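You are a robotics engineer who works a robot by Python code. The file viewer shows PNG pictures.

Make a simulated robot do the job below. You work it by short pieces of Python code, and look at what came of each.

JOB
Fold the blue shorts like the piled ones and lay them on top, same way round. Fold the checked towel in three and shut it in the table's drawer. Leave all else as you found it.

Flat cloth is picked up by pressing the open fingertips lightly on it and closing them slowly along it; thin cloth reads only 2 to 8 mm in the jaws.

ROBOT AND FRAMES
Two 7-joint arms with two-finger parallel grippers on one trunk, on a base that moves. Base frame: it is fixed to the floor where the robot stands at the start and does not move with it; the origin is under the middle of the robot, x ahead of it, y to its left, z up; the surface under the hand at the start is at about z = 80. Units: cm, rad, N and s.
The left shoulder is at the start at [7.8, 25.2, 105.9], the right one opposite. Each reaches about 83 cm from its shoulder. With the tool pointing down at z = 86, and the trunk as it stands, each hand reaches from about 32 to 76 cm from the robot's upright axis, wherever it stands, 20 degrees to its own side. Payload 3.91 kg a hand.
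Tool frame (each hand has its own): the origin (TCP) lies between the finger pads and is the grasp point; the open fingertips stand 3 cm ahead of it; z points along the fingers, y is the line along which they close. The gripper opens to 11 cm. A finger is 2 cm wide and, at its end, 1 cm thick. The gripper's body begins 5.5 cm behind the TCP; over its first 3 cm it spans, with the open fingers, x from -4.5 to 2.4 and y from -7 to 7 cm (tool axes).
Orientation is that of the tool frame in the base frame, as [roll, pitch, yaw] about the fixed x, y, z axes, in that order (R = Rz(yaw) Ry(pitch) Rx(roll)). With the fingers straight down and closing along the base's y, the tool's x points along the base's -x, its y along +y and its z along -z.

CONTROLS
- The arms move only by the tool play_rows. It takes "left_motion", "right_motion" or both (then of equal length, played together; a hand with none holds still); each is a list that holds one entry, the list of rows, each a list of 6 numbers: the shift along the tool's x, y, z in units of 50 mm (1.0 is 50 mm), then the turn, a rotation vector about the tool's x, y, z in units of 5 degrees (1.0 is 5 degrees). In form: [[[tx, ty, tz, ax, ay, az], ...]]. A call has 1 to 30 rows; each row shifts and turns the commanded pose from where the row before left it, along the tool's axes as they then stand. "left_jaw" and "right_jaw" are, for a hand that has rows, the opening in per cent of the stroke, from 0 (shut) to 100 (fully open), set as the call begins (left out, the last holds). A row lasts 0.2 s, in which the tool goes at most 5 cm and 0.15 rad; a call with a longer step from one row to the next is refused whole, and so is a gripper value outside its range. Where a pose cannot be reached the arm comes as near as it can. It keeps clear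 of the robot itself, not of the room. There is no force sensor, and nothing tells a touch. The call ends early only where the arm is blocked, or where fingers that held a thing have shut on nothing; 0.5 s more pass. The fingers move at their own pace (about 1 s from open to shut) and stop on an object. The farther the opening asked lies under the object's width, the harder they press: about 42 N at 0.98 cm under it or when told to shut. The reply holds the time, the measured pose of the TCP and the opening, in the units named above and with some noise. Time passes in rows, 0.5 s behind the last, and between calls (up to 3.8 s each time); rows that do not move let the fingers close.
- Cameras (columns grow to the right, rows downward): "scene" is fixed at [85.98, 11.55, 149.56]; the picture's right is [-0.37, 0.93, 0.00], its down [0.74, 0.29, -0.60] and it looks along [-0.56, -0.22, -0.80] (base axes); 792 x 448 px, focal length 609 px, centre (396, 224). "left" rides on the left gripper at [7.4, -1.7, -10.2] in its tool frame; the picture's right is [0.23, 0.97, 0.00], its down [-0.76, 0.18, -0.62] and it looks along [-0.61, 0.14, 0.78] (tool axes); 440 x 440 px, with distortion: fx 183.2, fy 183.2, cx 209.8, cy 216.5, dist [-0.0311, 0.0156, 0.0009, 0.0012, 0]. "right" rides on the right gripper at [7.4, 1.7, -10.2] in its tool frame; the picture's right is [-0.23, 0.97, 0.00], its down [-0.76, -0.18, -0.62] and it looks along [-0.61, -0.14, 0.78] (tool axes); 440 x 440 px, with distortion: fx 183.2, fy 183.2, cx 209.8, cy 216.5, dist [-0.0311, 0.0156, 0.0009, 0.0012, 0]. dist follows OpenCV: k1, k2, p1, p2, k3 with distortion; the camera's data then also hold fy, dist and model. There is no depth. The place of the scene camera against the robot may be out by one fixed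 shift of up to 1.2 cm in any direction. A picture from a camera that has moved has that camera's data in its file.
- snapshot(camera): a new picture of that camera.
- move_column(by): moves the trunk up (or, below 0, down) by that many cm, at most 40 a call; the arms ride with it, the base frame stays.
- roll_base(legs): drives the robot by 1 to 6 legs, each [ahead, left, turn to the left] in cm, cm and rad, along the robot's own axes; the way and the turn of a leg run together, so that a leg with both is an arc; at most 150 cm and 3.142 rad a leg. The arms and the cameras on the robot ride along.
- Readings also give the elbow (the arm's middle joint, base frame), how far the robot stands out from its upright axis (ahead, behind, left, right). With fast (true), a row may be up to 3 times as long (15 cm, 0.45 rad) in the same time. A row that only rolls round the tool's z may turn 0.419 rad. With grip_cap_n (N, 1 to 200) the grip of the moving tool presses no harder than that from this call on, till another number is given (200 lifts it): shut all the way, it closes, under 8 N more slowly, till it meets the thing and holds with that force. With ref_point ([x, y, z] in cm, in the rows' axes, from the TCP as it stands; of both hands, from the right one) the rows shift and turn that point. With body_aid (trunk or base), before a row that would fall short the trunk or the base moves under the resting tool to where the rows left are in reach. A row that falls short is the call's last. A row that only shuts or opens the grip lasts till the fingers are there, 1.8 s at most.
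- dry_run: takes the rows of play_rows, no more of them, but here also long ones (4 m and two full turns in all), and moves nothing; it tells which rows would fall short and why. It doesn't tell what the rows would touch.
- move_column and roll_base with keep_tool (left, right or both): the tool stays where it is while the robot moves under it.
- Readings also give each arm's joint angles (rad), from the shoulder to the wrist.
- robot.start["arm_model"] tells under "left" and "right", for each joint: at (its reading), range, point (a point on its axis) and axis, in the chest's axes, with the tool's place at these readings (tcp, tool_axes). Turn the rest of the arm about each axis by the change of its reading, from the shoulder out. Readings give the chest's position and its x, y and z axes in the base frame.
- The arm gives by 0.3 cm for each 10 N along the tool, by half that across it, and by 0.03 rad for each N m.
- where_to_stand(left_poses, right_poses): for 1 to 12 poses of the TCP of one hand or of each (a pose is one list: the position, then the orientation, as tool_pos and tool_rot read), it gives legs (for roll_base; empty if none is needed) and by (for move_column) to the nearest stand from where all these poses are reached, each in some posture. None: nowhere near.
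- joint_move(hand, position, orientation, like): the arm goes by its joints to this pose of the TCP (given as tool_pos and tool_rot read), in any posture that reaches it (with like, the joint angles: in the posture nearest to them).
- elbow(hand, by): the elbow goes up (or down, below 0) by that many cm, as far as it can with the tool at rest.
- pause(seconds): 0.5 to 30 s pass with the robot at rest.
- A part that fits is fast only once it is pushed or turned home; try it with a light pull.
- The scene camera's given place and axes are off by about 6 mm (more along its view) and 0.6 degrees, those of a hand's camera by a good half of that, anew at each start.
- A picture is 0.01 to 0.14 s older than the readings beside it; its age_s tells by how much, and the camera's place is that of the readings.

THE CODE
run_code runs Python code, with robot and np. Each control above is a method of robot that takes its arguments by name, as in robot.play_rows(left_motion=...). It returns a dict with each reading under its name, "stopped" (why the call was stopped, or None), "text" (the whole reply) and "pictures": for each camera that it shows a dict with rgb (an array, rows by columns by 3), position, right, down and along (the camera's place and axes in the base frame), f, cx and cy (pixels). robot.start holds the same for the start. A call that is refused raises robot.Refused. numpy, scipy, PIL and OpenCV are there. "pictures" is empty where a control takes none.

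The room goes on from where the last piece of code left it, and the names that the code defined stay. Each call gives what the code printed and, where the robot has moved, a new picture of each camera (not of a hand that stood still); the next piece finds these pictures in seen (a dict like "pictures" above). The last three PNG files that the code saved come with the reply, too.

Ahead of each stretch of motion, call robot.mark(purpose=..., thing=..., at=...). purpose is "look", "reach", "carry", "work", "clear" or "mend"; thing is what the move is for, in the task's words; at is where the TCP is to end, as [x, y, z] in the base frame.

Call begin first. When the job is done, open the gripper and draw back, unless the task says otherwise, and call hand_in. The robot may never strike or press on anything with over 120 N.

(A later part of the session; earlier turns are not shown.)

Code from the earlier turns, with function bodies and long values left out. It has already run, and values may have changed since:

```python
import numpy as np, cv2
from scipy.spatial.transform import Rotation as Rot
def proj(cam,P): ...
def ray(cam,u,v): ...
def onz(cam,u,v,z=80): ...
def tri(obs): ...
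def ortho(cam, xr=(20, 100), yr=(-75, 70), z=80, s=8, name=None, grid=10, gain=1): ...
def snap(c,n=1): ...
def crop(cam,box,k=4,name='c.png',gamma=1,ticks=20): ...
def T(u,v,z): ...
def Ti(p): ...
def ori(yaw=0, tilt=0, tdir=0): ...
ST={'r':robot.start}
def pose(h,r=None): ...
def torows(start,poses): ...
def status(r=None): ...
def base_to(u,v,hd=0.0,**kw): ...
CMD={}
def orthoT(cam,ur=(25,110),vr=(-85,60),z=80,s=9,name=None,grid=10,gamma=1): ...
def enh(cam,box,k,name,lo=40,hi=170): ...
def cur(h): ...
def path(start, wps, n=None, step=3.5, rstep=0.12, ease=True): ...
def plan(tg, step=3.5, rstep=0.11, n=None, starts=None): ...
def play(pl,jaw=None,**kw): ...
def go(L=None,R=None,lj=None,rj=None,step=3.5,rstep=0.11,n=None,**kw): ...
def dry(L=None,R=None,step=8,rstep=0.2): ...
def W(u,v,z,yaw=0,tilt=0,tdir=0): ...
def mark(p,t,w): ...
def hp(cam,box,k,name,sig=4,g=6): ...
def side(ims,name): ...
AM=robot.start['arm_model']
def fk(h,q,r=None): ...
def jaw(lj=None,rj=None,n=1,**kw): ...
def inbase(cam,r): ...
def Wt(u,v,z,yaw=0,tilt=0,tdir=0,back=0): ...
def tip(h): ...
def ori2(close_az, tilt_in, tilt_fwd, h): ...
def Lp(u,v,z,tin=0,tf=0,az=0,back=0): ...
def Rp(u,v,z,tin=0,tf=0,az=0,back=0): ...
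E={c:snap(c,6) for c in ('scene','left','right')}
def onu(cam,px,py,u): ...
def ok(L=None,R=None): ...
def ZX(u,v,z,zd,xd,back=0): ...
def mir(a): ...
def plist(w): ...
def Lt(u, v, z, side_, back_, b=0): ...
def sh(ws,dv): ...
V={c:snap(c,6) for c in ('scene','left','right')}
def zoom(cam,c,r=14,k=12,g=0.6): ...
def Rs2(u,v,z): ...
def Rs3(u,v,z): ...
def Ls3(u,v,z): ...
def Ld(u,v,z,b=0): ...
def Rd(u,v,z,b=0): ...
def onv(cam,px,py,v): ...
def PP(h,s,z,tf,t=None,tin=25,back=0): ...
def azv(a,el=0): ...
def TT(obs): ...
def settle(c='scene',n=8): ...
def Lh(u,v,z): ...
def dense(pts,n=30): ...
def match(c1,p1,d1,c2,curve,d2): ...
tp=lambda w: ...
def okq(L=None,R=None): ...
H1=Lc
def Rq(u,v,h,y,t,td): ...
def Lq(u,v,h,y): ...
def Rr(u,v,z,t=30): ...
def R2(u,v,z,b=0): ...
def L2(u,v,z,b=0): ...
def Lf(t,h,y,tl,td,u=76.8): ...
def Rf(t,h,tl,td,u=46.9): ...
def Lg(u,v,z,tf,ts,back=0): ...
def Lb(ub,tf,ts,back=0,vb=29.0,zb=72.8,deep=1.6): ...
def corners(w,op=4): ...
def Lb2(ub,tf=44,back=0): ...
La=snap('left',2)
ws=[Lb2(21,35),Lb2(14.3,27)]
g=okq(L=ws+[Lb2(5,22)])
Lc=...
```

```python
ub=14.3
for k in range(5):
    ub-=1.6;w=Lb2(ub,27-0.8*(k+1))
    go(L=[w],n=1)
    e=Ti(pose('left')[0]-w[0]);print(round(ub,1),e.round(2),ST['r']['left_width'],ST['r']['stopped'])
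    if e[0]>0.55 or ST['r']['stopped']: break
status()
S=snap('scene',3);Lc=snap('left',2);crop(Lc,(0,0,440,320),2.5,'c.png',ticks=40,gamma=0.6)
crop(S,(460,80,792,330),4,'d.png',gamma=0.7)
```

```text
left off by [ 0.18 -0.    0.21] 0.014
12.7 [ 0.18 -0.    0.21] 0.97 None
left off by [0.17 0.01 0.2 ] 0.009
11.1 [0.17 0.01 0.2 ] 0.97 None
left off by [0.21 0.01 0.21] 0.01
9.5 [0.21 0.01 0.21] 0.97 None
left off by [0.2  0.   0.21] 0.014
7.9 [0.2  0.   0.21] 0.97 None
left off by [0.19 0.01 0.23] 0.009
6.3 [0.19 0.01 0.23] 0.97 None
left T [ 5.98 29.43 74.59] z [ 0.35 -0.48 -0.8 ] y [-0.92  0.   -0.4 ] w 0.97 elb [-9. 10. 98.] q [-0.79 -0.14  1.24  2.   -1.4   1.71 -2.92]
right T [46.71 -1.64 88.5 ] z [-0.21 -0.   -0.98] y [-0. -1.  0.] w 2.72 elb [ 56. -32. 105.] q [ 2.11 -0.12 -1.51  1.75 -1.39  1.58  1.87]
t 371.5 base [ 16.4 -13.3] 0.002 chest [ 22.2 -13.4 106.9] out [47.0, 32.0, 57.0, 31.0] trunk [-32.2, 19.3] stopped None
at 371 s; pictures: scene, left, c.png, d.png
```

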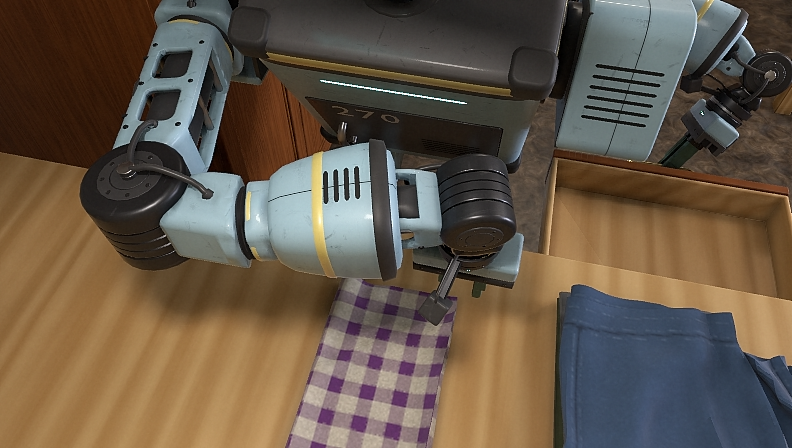

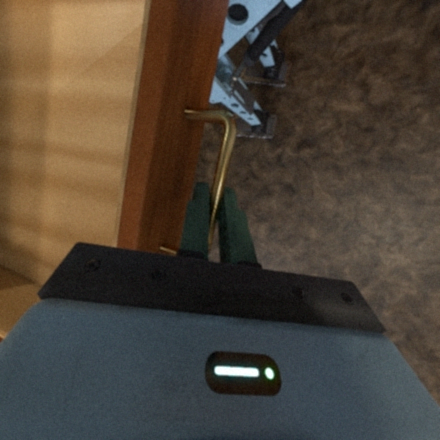

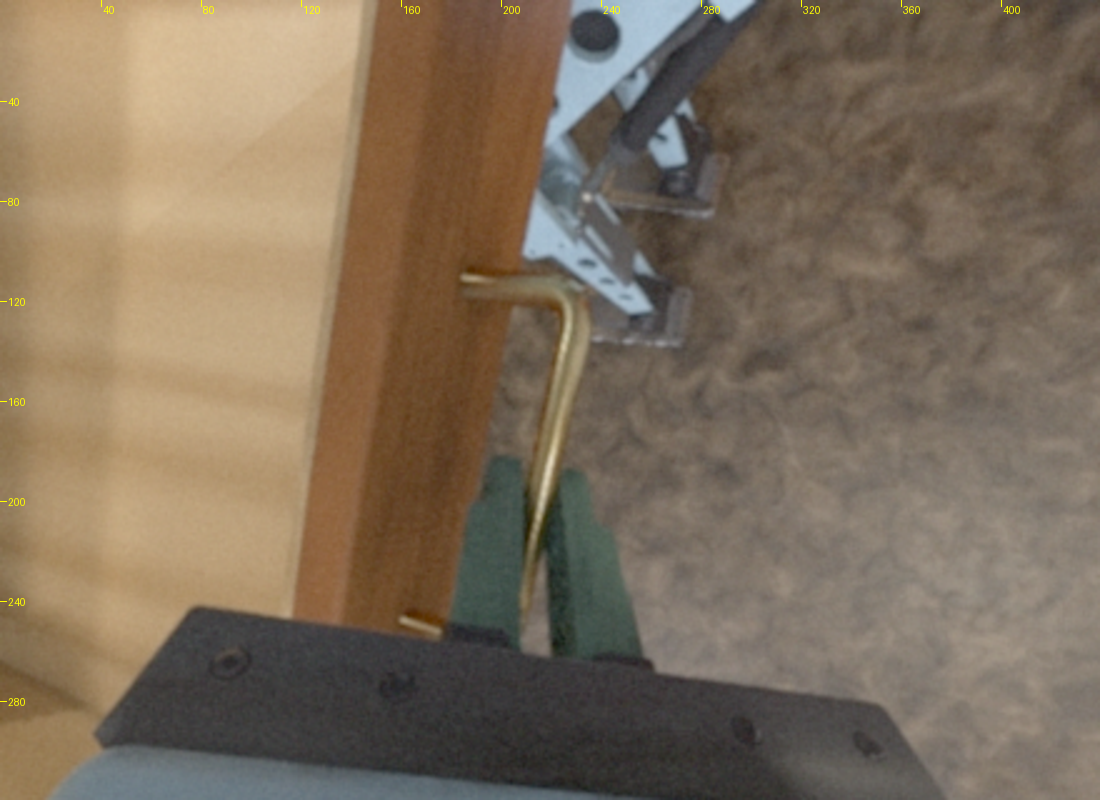

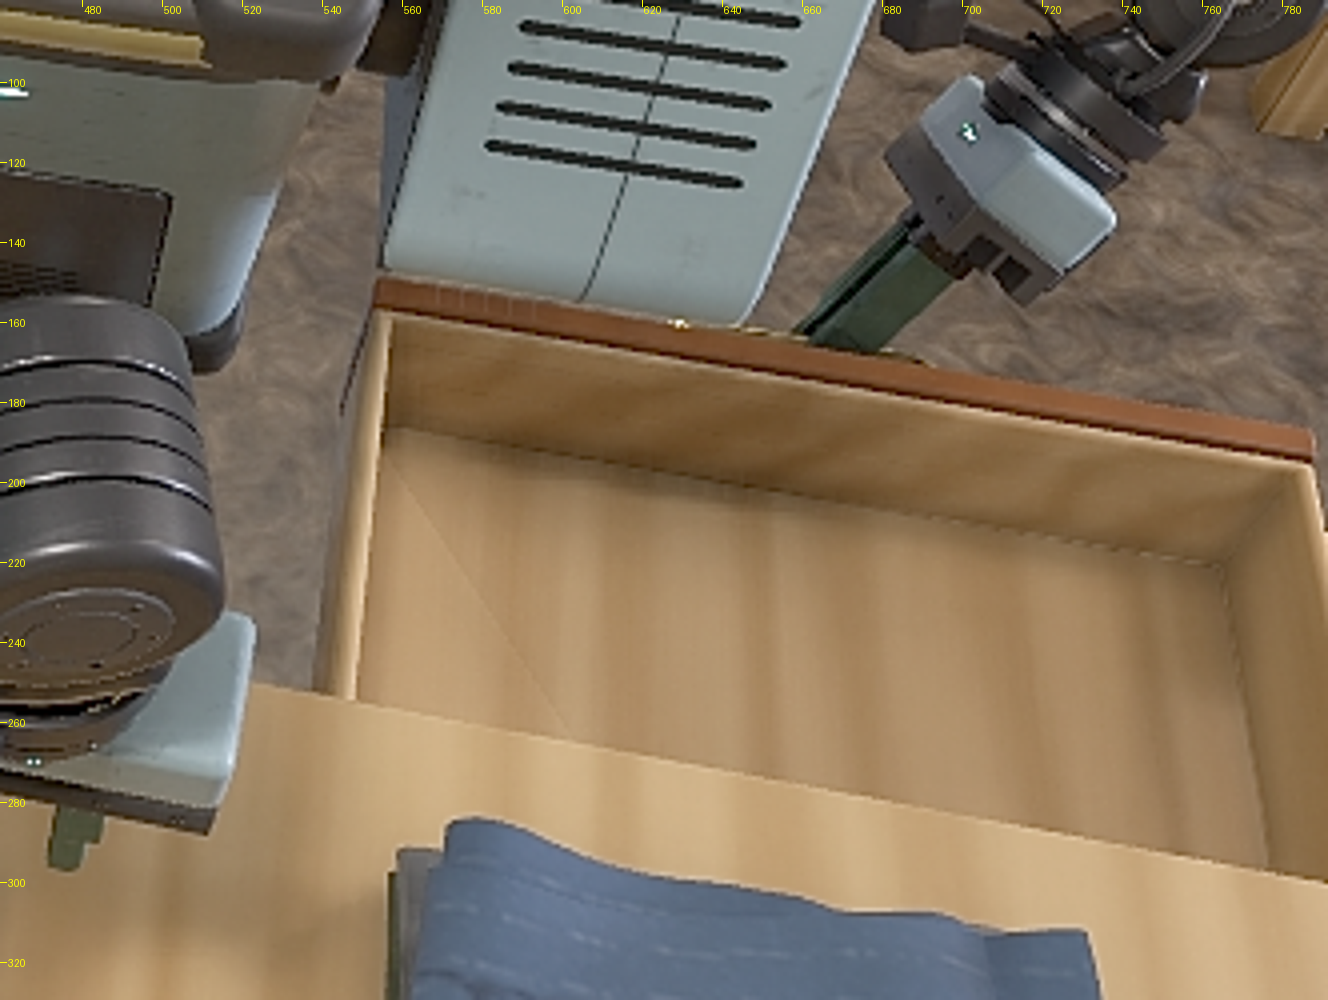

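```python
SD=S
print('front top',[Ti(onz(S,*p,76.6)).round(1) for p in [(554,150),(787,187),(557.5,158),(783,196),(548,253)]])
u_in=Ti(onz(S,557.5,158,76.4))[0]
print('floor',[onu(S,*p,u_in).round(1) for p in [(556,186),(765,221)]])
print('table edge',[Ti(onz(S,*p,80)).round(1) for p in [(548,254),(790,299)]])
print('furniture foot',[Ti(onz(S,*p,0)).round(0) for p in [(774,111),(790,114)]])
ims=[]
for nm,c in (('H1',H1),('E',E['left']),('V',V['left'])):
    ims.append(crop(c,(0,0,440,440),1.4,None,gamma=0.6,ticks=40))
side(ims,'c.png')
Rc=snap('right',2);crop(Rc,(0,180,160,340),5,'d.png',gamma=0.6)
print([Ti(onz(Rc,*p,0)).round(0) for p in [(20,300),(5,290)]])
```

```text
front top [array([12.1,  8.1, 76.6]), array([11.8, 44.5, 76.6]), array([13.8,  8.8, 76.6]), array([13.9, 43.6, 76.6]), array([33.1,  8.9, 76.6])]
floor [array([13.6, 10. , 69.7]), array([13.6, 44. , 70. ])]
table edge [array([35.8,  8.4, 80. ]), array([35.7, 39.9, 80. ])]
furniture foot [array([-104.,   93.,    0.]), array([-103.,   98.,    0.])]
[array([-175.,  357.,    0.]), array([-134.,  330.,    0.])]
at 371 s; pictures: c.png, d.png
```

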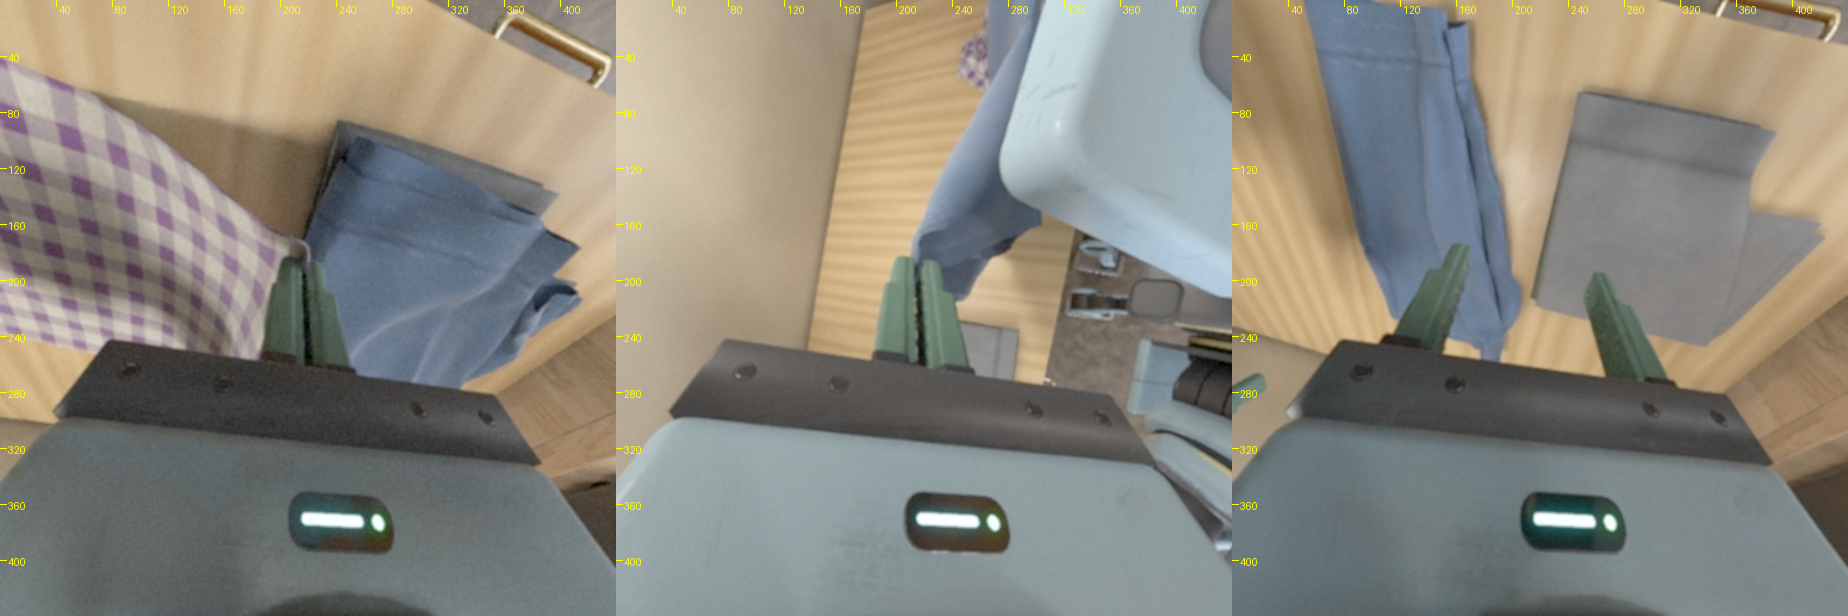

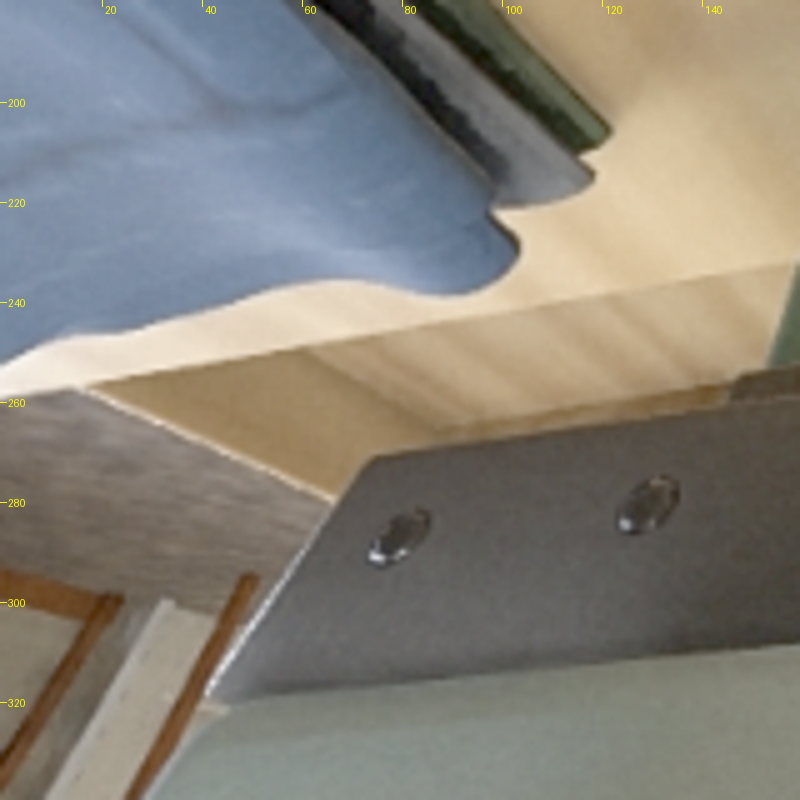

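```python
wb=Lb2(6.3,23,5.5)
def L3(u,v,z,b=0): return Wt(u,v,z,0,14,0,back=b)
def R3(u,v,z,b=0): return Wt(u,v,z,-180,10,180,back=b)
ws=[wb,Wt(16,38,90,90,30,-70),Wt(40,33,97,70,30,-50),Wt(62,12,95,25,20,-30),L3(76,-2.5,81,6)]
print(okq(L=ws))
pl=plan({'left':ws});print([tp(w).round(0).tolist() for w in pl['left']][::2])
```

```text
28 left hand would fall short: row 27, 28 (row 27: joint 2 at its end (1 is at the shoulder); short by 1.8 cm and 0.035 rad; another posture of the arm reaches the last p
[[6.0, 29.0, 73.0], [5.0, 32.0, 78.0], [9.0, 36.0, 84.0], [14.0, 38.0, 89.0], [19.0, 38.0, 92.0], [26.0, 36.0, 94.0], [33.0, 35.0, 96.0], [40.0, 33.0, 97.0], [45.0, 30.0, 97.0], [50.0, 26.0, 96.0], [55.0, 20.0, 96.0], [60.0, 15.0, 95.0], [64.0, 10.0, 94.0], [68.0, 5.0, 92.0], [72.0, 0.0, 89.0], [75.0, -3.0, 87.0]]
at 371 s; pictures: scene
```

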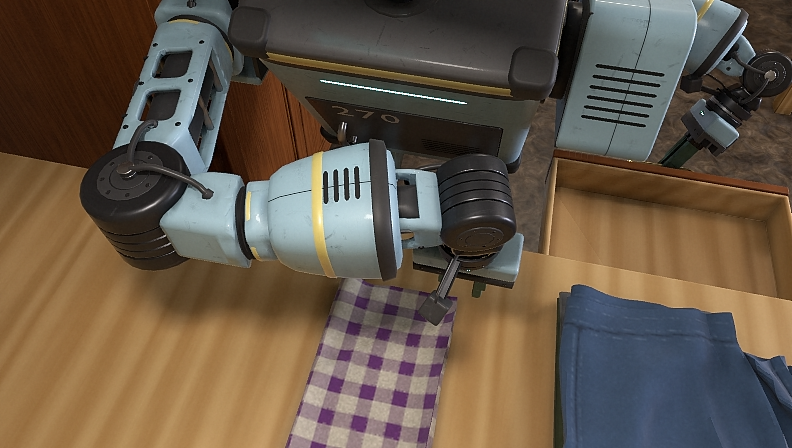

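```python
from scipy.optimize import least_squares
def ik(h,w,q0,wt=0.02):
    rg=np.array(AM[h]['range'])
    def f(q):
        p,R,_=fk(h,q);return np.r_[p-w[0],20*Rot.from_matrix(w[1].T@R).as_rotvec(),wt*(q-q0)]
    s=least_squares(f,np.clip(q0,rg[:,0]+1e-3,rg[:,1]-1e-3),bounds=(rg[:,0],rg[:,1]));return s.x,np.linalg.norm(s.fun[:6])
def lowest(w):
    Sh=fk('left',ST['r']['left_joint angles'])[2][1];Wp=w[0]-19*w[1][:,2];d=np.linalg.norm(Wp-Sh)
    a=np.arccos(np.clip((33**2+d*d-30**2)/(66*d),-1,1));e=np.arcsin((Wp-Sh)[2]/d);return round(Sh[2]+33*np.sin(max(e-a,-np.pi/2)))
fin=L3(76,-2.5,81,6)
V_={'a':[wb,Wt(8,42,92,100,30,-80),Wt(28,46,100,90,30,-70),Wt(50,34,100,60,28,-50),Wt(66,12,96,25,20,-30),fin],
    'b':[wb,Wt(14,36,84,90,40,-40),Wt(26,35,85,90,45,-45),Wt(42,27,95,75,30,-55),Wt(62,11,96,40,35,-65),fin],
    'c':[wb,Wt(10,50,90,110,20,-80),Wt(30,56,96,100,15,-70),Wt(52,40,98,60,15,-50),Wt(66,12,96,25,18,-30),fin],
    'd':[wb,Wt(12,40,88,100,30,-70),Wt(30,38,92,90,25,-70),Wt(42,22,96,75,20,-70),Wt(60,6,94,30,20,-50),fin]}
for k,ws in V_.items(): print(k,okq(L=ws),[lowest(w) for w in ws])
q0=np.array(ST['r']['left_joint angles'])
qb,e=ik('left',wb,q0);print(qb.round(2),e)
qf,e=ik('left',fin,np.array([2.1,0.4,-1.45,1.3,-1.7,1.4,-2.1]));print(qf.round(2),e)
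qm=np.array([0.7,1.5,-0.1,2.0,-1.45,1.6,-2.0])
for a,b in((qb,qm),(qm,qf)):
    for t in np.linspace(0,1,6):
        p,R,pts=fk('left',a+(b-a)*t);print(Ti(p+3*R[:,2]).round(0),'elb',Ti(pts[3]).round(0),'z',Ti(R[:,2]).round(1))
```

```text
a 28 left hand would fall short: row 27, 28 (row 27: joint 2 at its end (1 is at the shoulder); short by 1.9 cm and 0.052 rad; another posture of the arm reaches the last p [77, 87, 93, 90, 88, 87]
b 28 left hand would fall short: row 27, 28 (row 27: joint 2 at its end (1 is at the shoulder); short by 2.0 cm and 0.087 rad; another posture of the arm reaches the last p [77, 79, 77, 84, 85, 87]
c 28 left hand would fall short: row 27, 28 (row 27: joint 2 at its end (1 is at the shoulder); short by 2.0 cm and 0.052 rad; another posture of the arm reaches the last p [77, 88, 94, 91, 88, 87]
d 28 left hand would fall short: row 17, 18, 23, 24, 25, 26, 27, 28 (row 17: joint 4 at its end (1 is at the shoulder); short by 2.2 cm and 0.07 rad; another posture of the [77, 83, 84, 87, 85, 87]
[-0.86 -0.09  1.33  1.93 -1.29  1.77 -2.93] 4.125062843732674e-06
[ 2.15  0.49 -1.52  1.66 -1.78  1.53 -1.96] 1.2922649393281429e-05
[ 5. 31. 76.] elb [ -9.  12. 100.] z [ 0.3 -0.5 -0.8]
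[22. 29. 69.] elb [-4. 22. 91.] z [ 0.3 -0.7 -0.6]
[37. 26. 69.] elb [ 6. 31. 85.] z [ 0.1 -0.8 -0.6]
[47. 24. 73.] elb [17. 38. 86.] z [-0.  -0.7 -0.7]
[53. 25. 78.] elb [25. 43. 93.] z [-0.1 -0.5 -0.9]
[55. 31. 84.] elb [ 27.  45. 104.] z [-0.  -0.2 -1. ]
[55. 31. 84.] elb [ 27.  45. 104.] z [-0.  -0.2 -1. ]
[59. 26. 80.] elb [31. 44. 98.] z [-0.  -0.3 -1. ]
[64. 19. 79.] elb [37. 41. 95.] z [-0.  -0.4 -0.9]
[68. 10. 80.] elb [44. 36. 95.] z [ 0.  -0.3 -0.9]
[71.  3. 83.] elb [51. 31. 99.] z [ 0.1 -0.2 -1. ]
[75. -2. 87.] elb [ 55.  25. 106.] z [ 0.2  0.  -1. ]
at 371 s; pictures: scene
```

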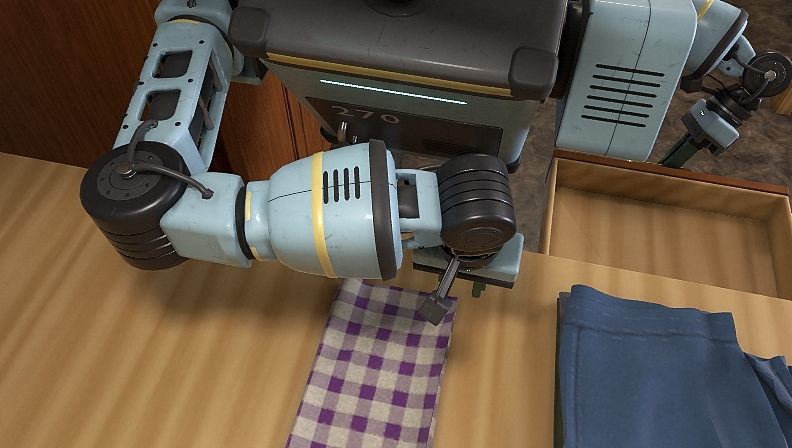

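```python
ws=[wb,Wt(8,42,92,100,30,-80),Wt(30,45,103,85,28,-65)]
print(okq(L=ws))
mark('clear','drawer handle',wb)
jaw(lj=30,grip_cap_n=200)
mark('reach','folded checked towel',fin)
go(L=ws,step=4);status()
q0=np.array(ST['r']['left_joint angles'])
for tgt,lk in [(L3(73,0,88,6),[2.3,0.5,-1.5,1.6,-1.7,1.6,-2.0]),(Wt(62,14,100,25,20,-30),[2.4,0.7,-1.5,1.9,-1.5,1.6,-1.6])]:
    qf,e=ik('left',tgt,np.array(lk));print(qf.round(2),round(e,3))
    for t in np.linspace(0,1,8):
        p,R,pts=fk('left',q0+(qf-q0)*t);print(Ti(p+3*R[:,2]).round(0),'elb',Ti(pts[3]).round(0),'z',Ti(R[:,2]).round(1))
```

```text
True
t 372.1 widths 3.28 2.72 z 74.38 88.51
left T [ 29.42  46.25 105.67] z [ 0.2  -0.43 -0.88] y [-0.97  0.03 -0.23] w 3.28 elb [  3.  37. 110.] q [-1.14  0.8   2.09  1.75 -0.86  1.96 -1.98]
right T [46.67 -1.6  88.51] z [-0.21 -0.   -0.98] y [-0. -1.  0.] w 2.72 elb [ 56. -32. 105.] q [ 2.1  -0.12 -1.51  1.75 -1.39  1.58  1.87]
t 375.3 base [ 16.4 -13.3] 0.002 chest [ 22.1 -13.3 107. ] out [47.0, 31.0, 74.0, 31.0] trunk [-32.2, 19.3] stopped None
[ 2.29  0.58 -1.49  1.78 -1.64  1.62 -1.94] 0.0
[ 30.  45. 103.] elb [  3.  38. 110.] z [ 0.2 -0.4 -0.9]
[32. 44. 91.] elb [ 3. 37. 98.] z [ 0.3 -0.6 -0.7]
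[41. 37. 81.] elb [10. 36. 88.] z [ 0.3 -0.8 -0.5]
[52. 25. 79.] elb [21. 35. 82.] z [ 0.1 -0.9 -0.4]
[60. 12. 82.] elb [33. 33. 82.] z [-0.1 -0.9 -0.5]
[64.  2. 87.] elb [44. 31. 87.] z [-0.2 -0.7 -0.7]
[67. -3. 90.] elb [52. 29. 98.] z [-0.1 -0.4 -0.9]
[72. -0. 94.] elb [ 53.  28. 111.] z [ 0.2 -0.  -1. ]
[ 2.43  1.18 -1.41  2.16 -1.39  1.56 -1.68] 0.0
[ 30.  45. 103.] elb [  3.  38. 110.] z [ 0.2 -0.4 -0.9]
[35. 42. 93.] elb [ 6. 39. 99.] z [ 0.3 -0.6 -0.7]
[44. 34. 88.] elb [13. 40. 91.] z [ 0.2 -0.8 -0.6]
[53. 25. 89.] elb [23. 40. 88.] z [ 0.1 -0.8 -0.6]
[58. 17. 92.] elb [32. 40. 91.] z [ 0.  -0.7 -0.7]
[60. 12. 95.] elb [38. 41. 97.] z [ 0.  -0.6 -0.8]
[61. 11. 98.] elb [ 40.  41. 104.] z [ 0.1 -0.4 -0.9]
[ 62.  14. 100.] elb [ 38.  42. 111.] z [ 0.3 -0.2 -0.9]
at 375 s; pictures: scene, left
```

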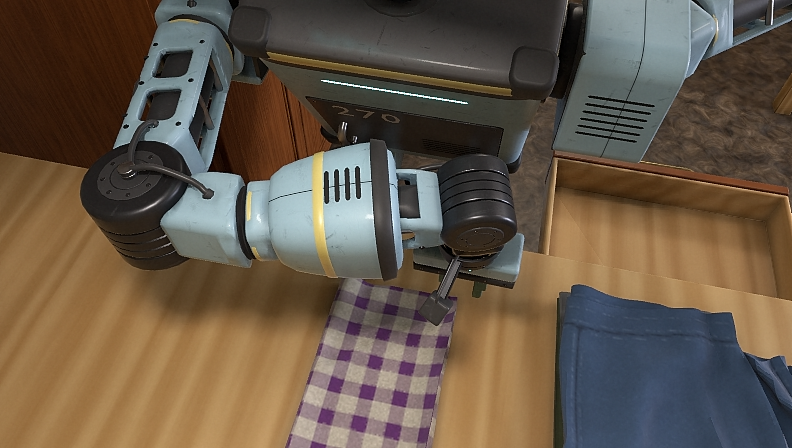

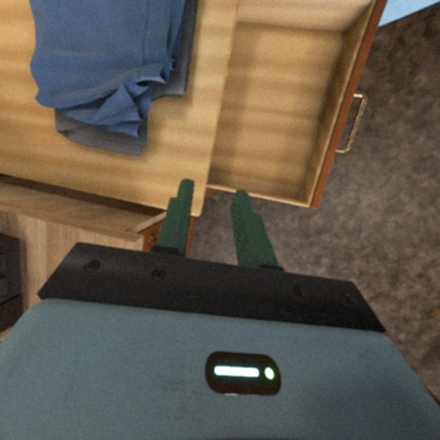

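```python
H3=snap('left',3)
ws=[Wt(52,30,103,55,24,-45)]
print(okq(L=ws));go(L=ws,step=4);status()
q0=np.array(ST['r']['left_joint angles'])
for tgt,lk in [(Wt(66,10,99,15,18,-20),[2.4,0.9,-1.5,1.9,-1.5,1.6,-1.8]),(Wt(60,20,102,35,20,-30),[2.4,1.3,-1.5,2.1,-1.4,1.6,-1.6])]:
    qf,e=ik('left',tgt,np.array(lk));print(qf.round(2),round(e,3))
    for t in np.linspace(0,1,8):
        p,R,pts=fk('left',q0+(qf-q0)*t);print(Ti(p+3*R[:,2]).round(0),'elb',Ti(pts[3]).round(0),'z',Ti(R[:,2]).round(1))
```

```text
True
left T [ 51.21  30.83 105.75] z [ 0.29 -0.28 -0.92] y [-0.76  0.52 -0.4 ] w 3.28 elb [ 21.  45. 107.] q [-0.83  1.41  2.    2.1  -1.13  1.71 -1.68]
right T [46.68 -1.61 88.51] z [-0.21 -0.   -0.98] y [-0. -1.  0.] w 2.72 elb [ 56. -32. 105.] q [ 2.1  -0.12 -1.51  1.75 -1.39  1.58  1.87]
t 377.4 base [ 16.4 -13.3] 0.002 chest [ 22.1 -13.3 107.1] out [47.0, 31.0, 65.0, 31.0] trunk [-32.2, 19.3] stopped None
[ 2.42  0.98 -1.46  2.05 -1.48  1.57 -1.79] 0.0
[ 52.  30. 103.] elb [ 21.  45. 107.] z [ 0.3 -0.3 -0.9]
[ 53.  31. 100.] elb [ 21.  45. 103.] z [ 0.3 -0.3 -0.9]
[54. 30. 98.] elb [22. 45. 99.] z [ 0.3 -0.4 -0.8]
[57. 25. 96.] elb [26. 44. 96.] z [ 0.3 -0.5 -0.8]
[61. 19. 96.] elb [32. 42. 96.] z [ 0.2 -0.6 -0.8]
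[63. 13. 96.] elb [38. 41. 98.] z [ 0.2 -0.5 -0.8]
[64. 10. 97.] elb [ 43.  39. 104.] z [ 0.2 -0.3 -0.9]
[66. 10. 99.] elb [ 44.  38. 112.] z [ 0.3 -0.1 -1. ]
[ 2.5   1.34 -1.4   2.14 -1.32  1.63 -1.68] 0.0
[ 52.  30. 103.] elb [ 21.  45. 107.] z [ 0.3 -0.3 -0.9]
[ 53.  29. 101.] elb [ 22.  45. 104.] z [ 0.3 -0.3 -0.9]
[ 54.  28. 100.] elb [ 24.  45. 102.] z [ 0.3 -0.4 -0.9]
[ 56.  25. 100.] elb [ 27.  45. 101.] z [ 0.3 -0.4 -0.9]
[ 57.  22. 100.] elb [ 30.  45. 102.] z [ 0.3 -0.4 -0.9]
[ 59.  20. 100.] elb [ 32.  44. 104.] z [ 0.3 -0.4 -0.9]
[ 60.  19. 101.] elb [ 34.  44. 107.] z [ 0.3 -0.3 -0.9]
[ 60.  20. 102.] elb [ 33.  44. 110.] z [ 0.3 -0.2 -0.9]
at 377 s; pictures: scene, left
```

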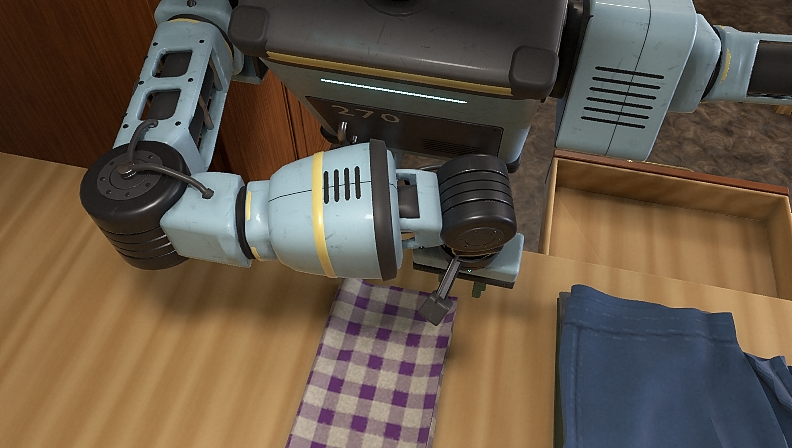

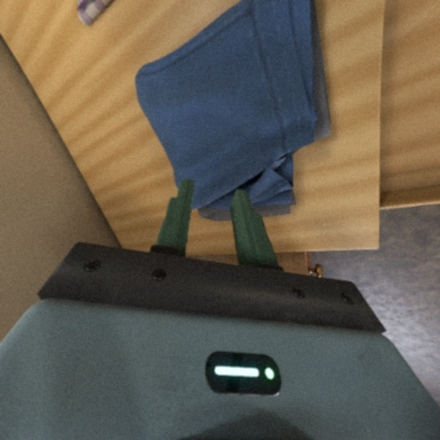

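```python
H4=snap('left',3)
tgt=Wt(66,10,99,15,18,-20);qf,e=ik('left',tgt,np.array([2.4,0.9,-1.5,1.9,-1.5,1.6,-1.8]))
pl_=plist(tgt);print(pl_)
r=robot.joint_move(hand='left',position=pl_[:3],orientation=pl_[3:],like=[float(x) for x in qf]);ST['r']=r;CMD.pop('left',None);status()
Ls=[L3(76,-2.4,81,5)];Rs=[R3(47.5,-3.2,80.5,5)]
g=okq(L=Ls,R=Rs);print(g)
if g is True and r['left_joint angles'][0]>1.5:
    go(L=Ls,R=Rs,lj=50,rj=50);status()
    S=snap('scene',2);Rc=snap('right',3);Lc=snap('left',3)
    side([crop(c,(0,0,440,300),2,None,ticks=40,gamma=0.7) for c in (Lc,Rc)],'c.png')
    side([orthoT(Lc,(64,84),(-20,6),81.0,34,None,gamma=0.7,grid=2),orthoT(Rc,(40,60),(-20,6),80.6,34,None,gamma=0.7,grid=2)],'o.png')
```

```text
[62.9349992455879, 19.682373432036805, 101.85316954888546, -2.9573401429936803, 0.2559162278165825, -2.7100209627876657]
left T [ 65.11  10.32 101.86] z [ 0.29 -0.11 -0.95] y [-0.23  0.96 -0.18] w 3.28 elb [ 44.  38. 111.] q [ 2.38  0.98 -1.4   2.05 -1.49  1.6  -1.78]
right T [46.69 -1.62 88.52] z [-0.21 -0.   -0.98] y [-0. -1.  0.] w 2.72 elb [ 56. -32. 105.] q [ 2.1  -0.12 -1.5   1.75 -1.39  1.59  1.87]
t 384.6 base [ 16.4 -13.3] 0.002 chest [ 22.2 -13.3 106.8] out [52.0, 31.0, 58.0, 31.0] trunk [-32.2, 19.3] stopped None
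True
left T [74.1  -2.33 88.68] z [ 0.24  0.   -0.97] y [0. 1. 0.] w 5.47 elb [ 55.  25. 107.] q [ 2.18  0.48 -1.6   1.65 -1.76  1.47 -1.96]
right T [48.95 -3.19 88.42] z [-0.17  0.   -0.99] y [-0. -1. -0.] w 5.53 elb [ 57. -34. 105.] q [ 2.11 -0.06 -1.51  1.76 -1.42  1.59  1.83]
t 386.5 base [ 16.4 -13.3] 0.002 chest [ 22.1 -13.3 106.9] out [61.0, 31.0, 44.0, 31.0] trunk [-32.2, 19.3] stopped None
at 386 s; pictures: scene, right, left, c.png, o.png
```

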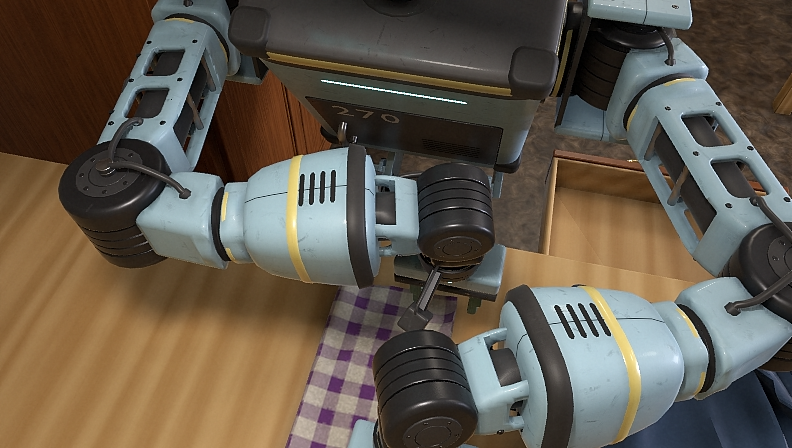

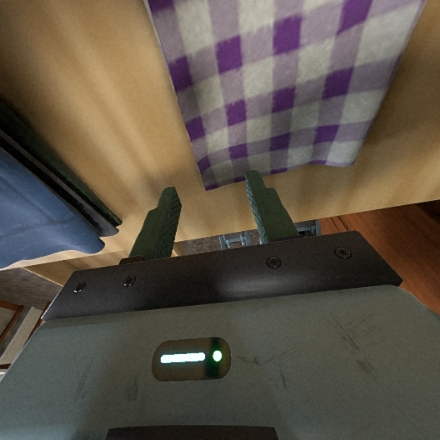

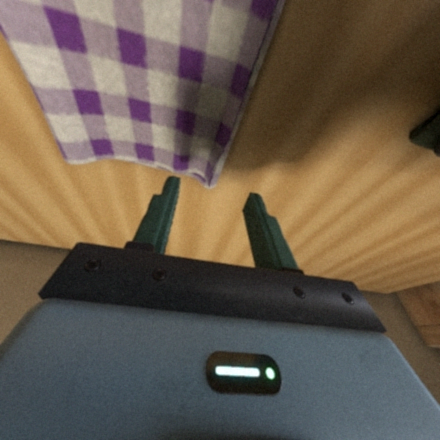

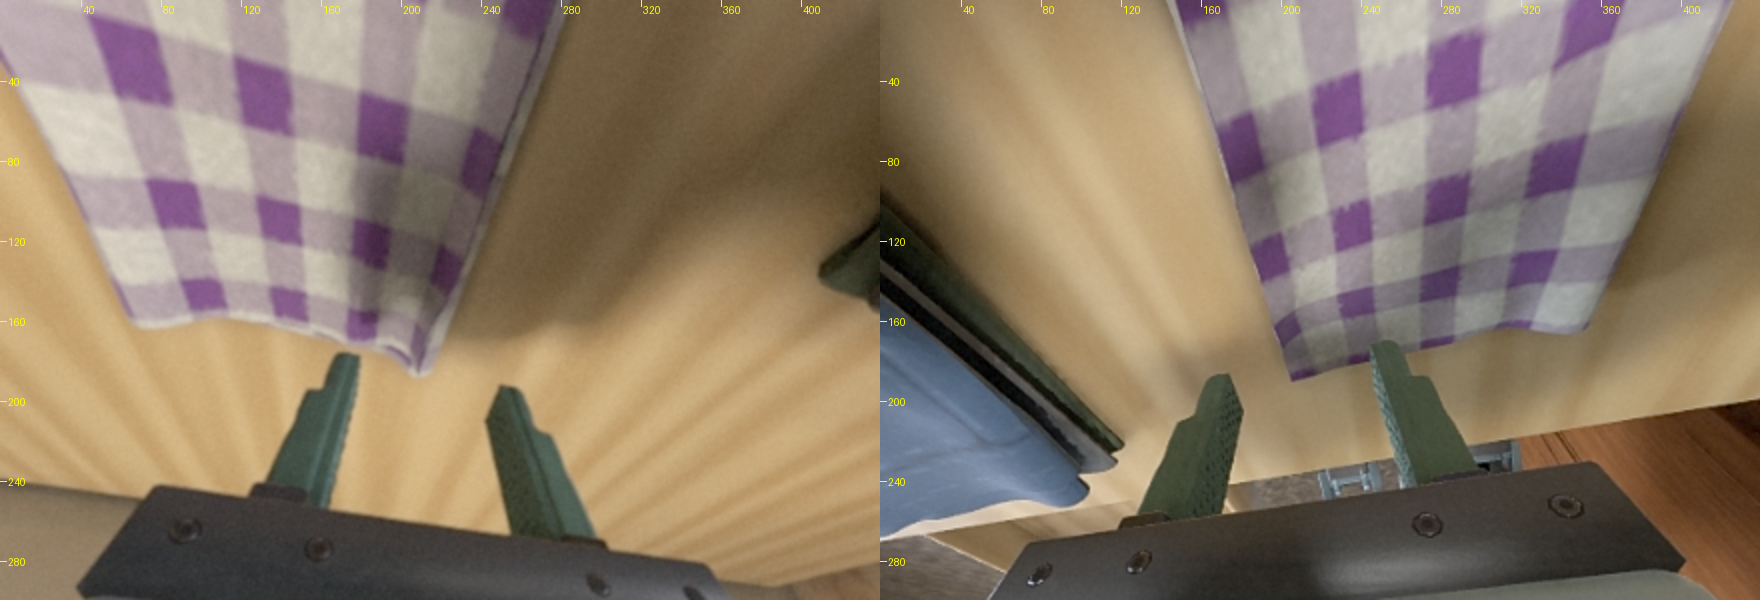

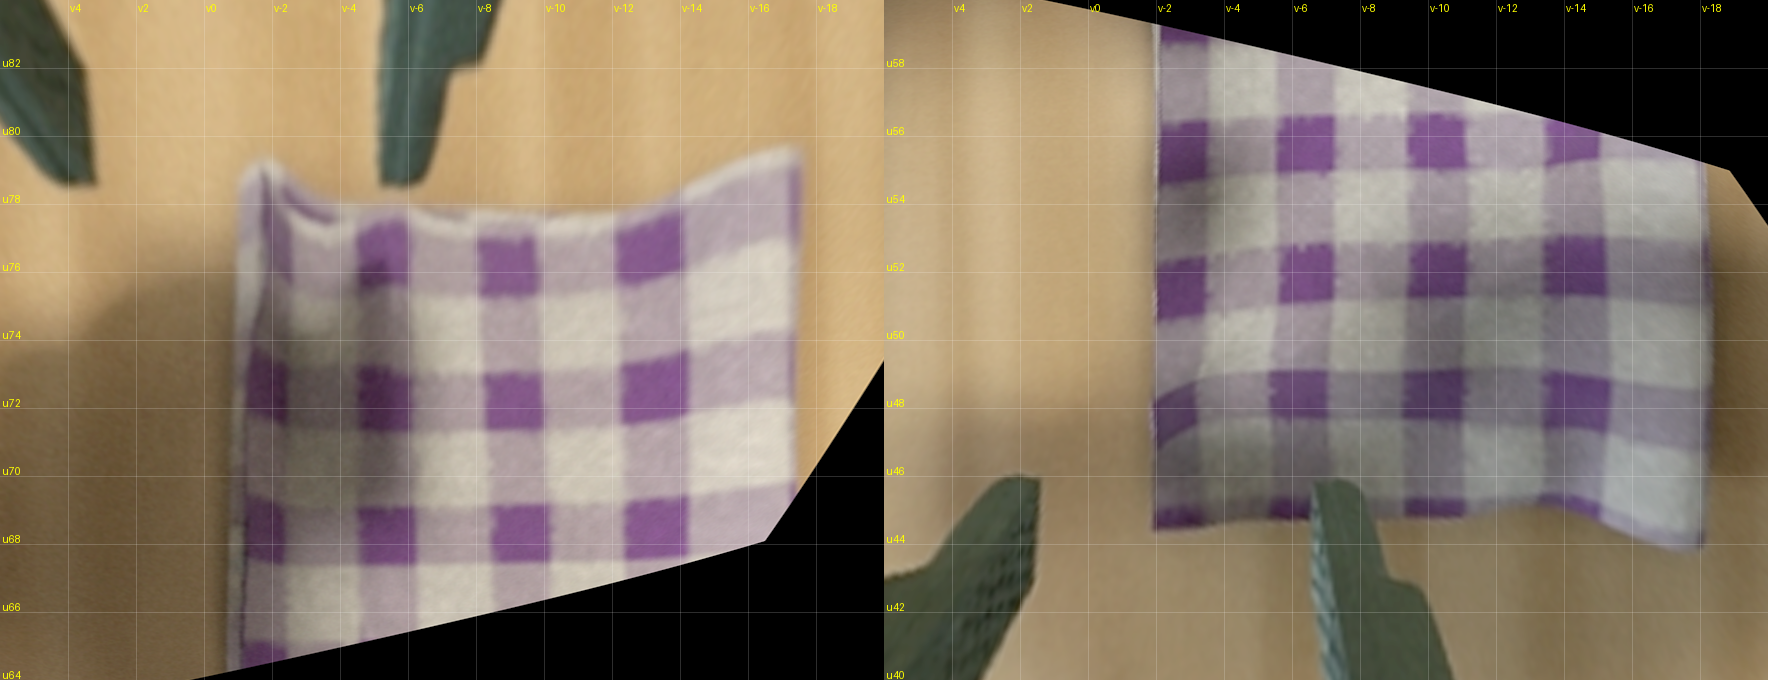

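```python
def L3(u,v,z,b=0): return Wt(u,v,z,0,14.3,-12,back=b)
def R3(u,v,z,b=0): return Wt(u,v,z,-180,10.4,197,back=b)
mark('reach','folded checked towel',L3(75.9,-2.15,80.4))
go(L=[L3(75.9,-2.15,80.4,1.8),L3(75.9,-2.15,80.4)],R=[R3(47.0,-3.05,79.95,1.8),R3(47.0,-3.05,79.95)],n=5)
print(tip('left'),tip('right'),[l for l in ST['r']['text'].split('\n') if 'reach' in l])
Rc=snap('right',2);Lc=snap('left',2)
side([crop(c,(130,90,310,250),5,None,gamma=0.6) for c in (Lc,Rc)],'c.png')
```

```text
[75.92528486 -2.03871808 80.52404019] [47.06007228 -3.040336   80.04667458] []
at 388 s; pictures: scene, right, left, c.png
```

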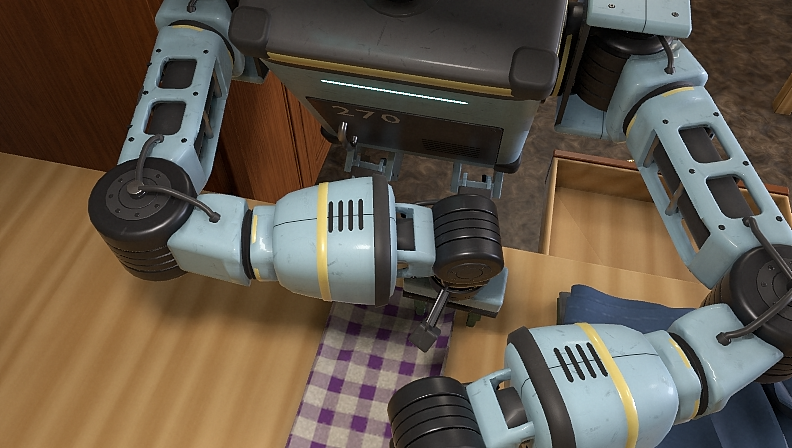

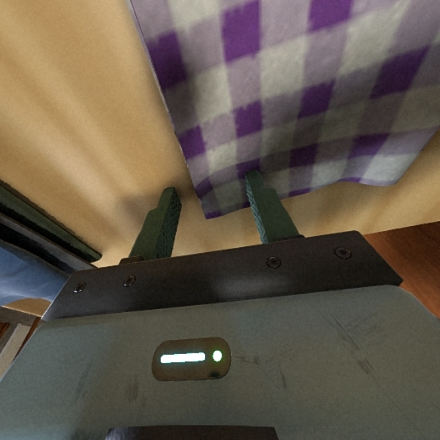

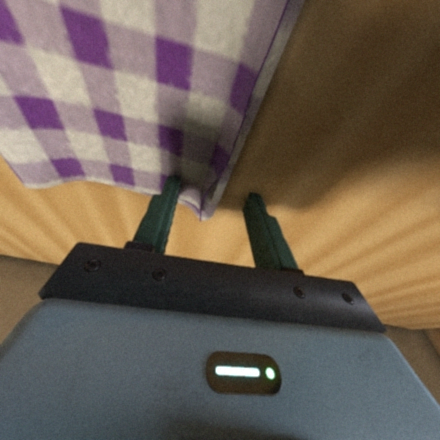

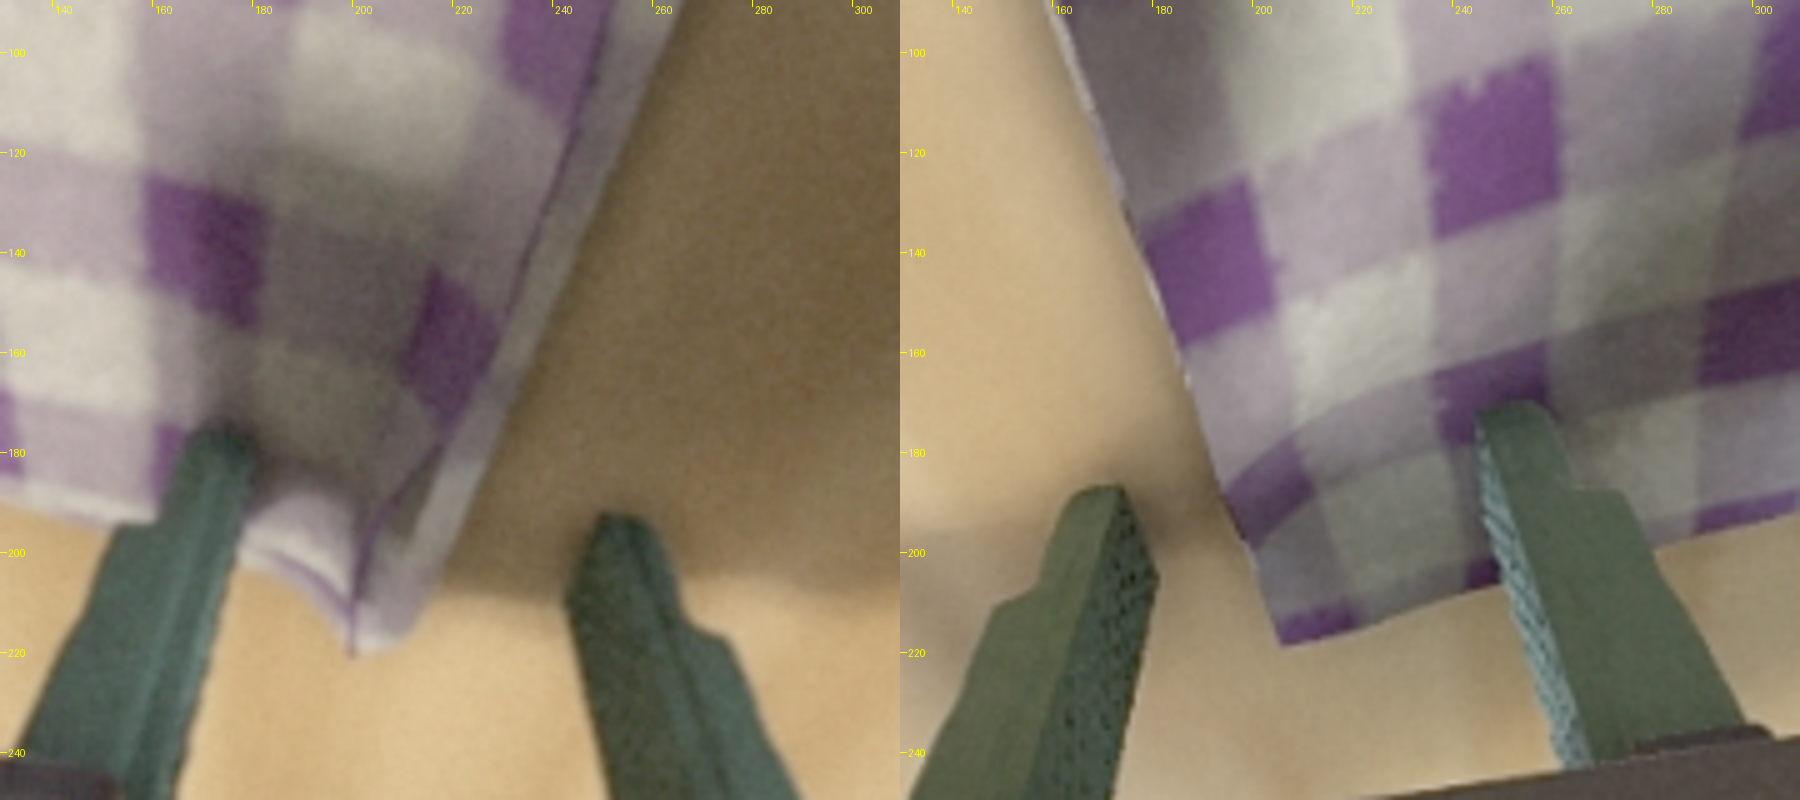

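```python
go(L=[L3(75.9,-2.5,80.2)],R=[R3(47.0,-3.4,79.75)],n=1)
go(L=[L3(75.9,-3.5,80.2)],R=[R3(47.0,-4.4,79.75)],lj=24,rj=24,n=1)
La=snap('left',2);Ra=snap('right',2)
go(L=[L3(75.9,-4.1,80.3)],R=[R3(47.0,-5.0,79.85)],lj=0,rj=0,n=2)
print(tip('left'),tip('right'),ST['r']['left_width'],ST['r']['right_width'])
Rc=snap('right',2);Lc=snap('left',2)
side([crop(c,(150,110,290,240),6,None,gamma=0.6) for c in (La,Ra)],'c.png')
side([crop(c,(150,110,290,240),6,None,gamma=0.6) for c in (Lc,Rc)],'d.png')
```

```text
left off by [0.04 0.32 0.29] 0.011
right off by [0.03 0.21 0.29] 0.012
left off by [-0.02  0.01  0.33] 0.007
right off by [0.04 0.05 0.28] 0.008
left off by [-0.02  0.05  0.28] 0.005
right off by [0.08 0.08 0.3 ] 0.004
[75.89208461 -4.04839972 80.58654207] [47.07652438 -4.91325178 80.14856295] 0.49 0.59
at 391 s; pictures: scene, right, left, c.png, d.png
```

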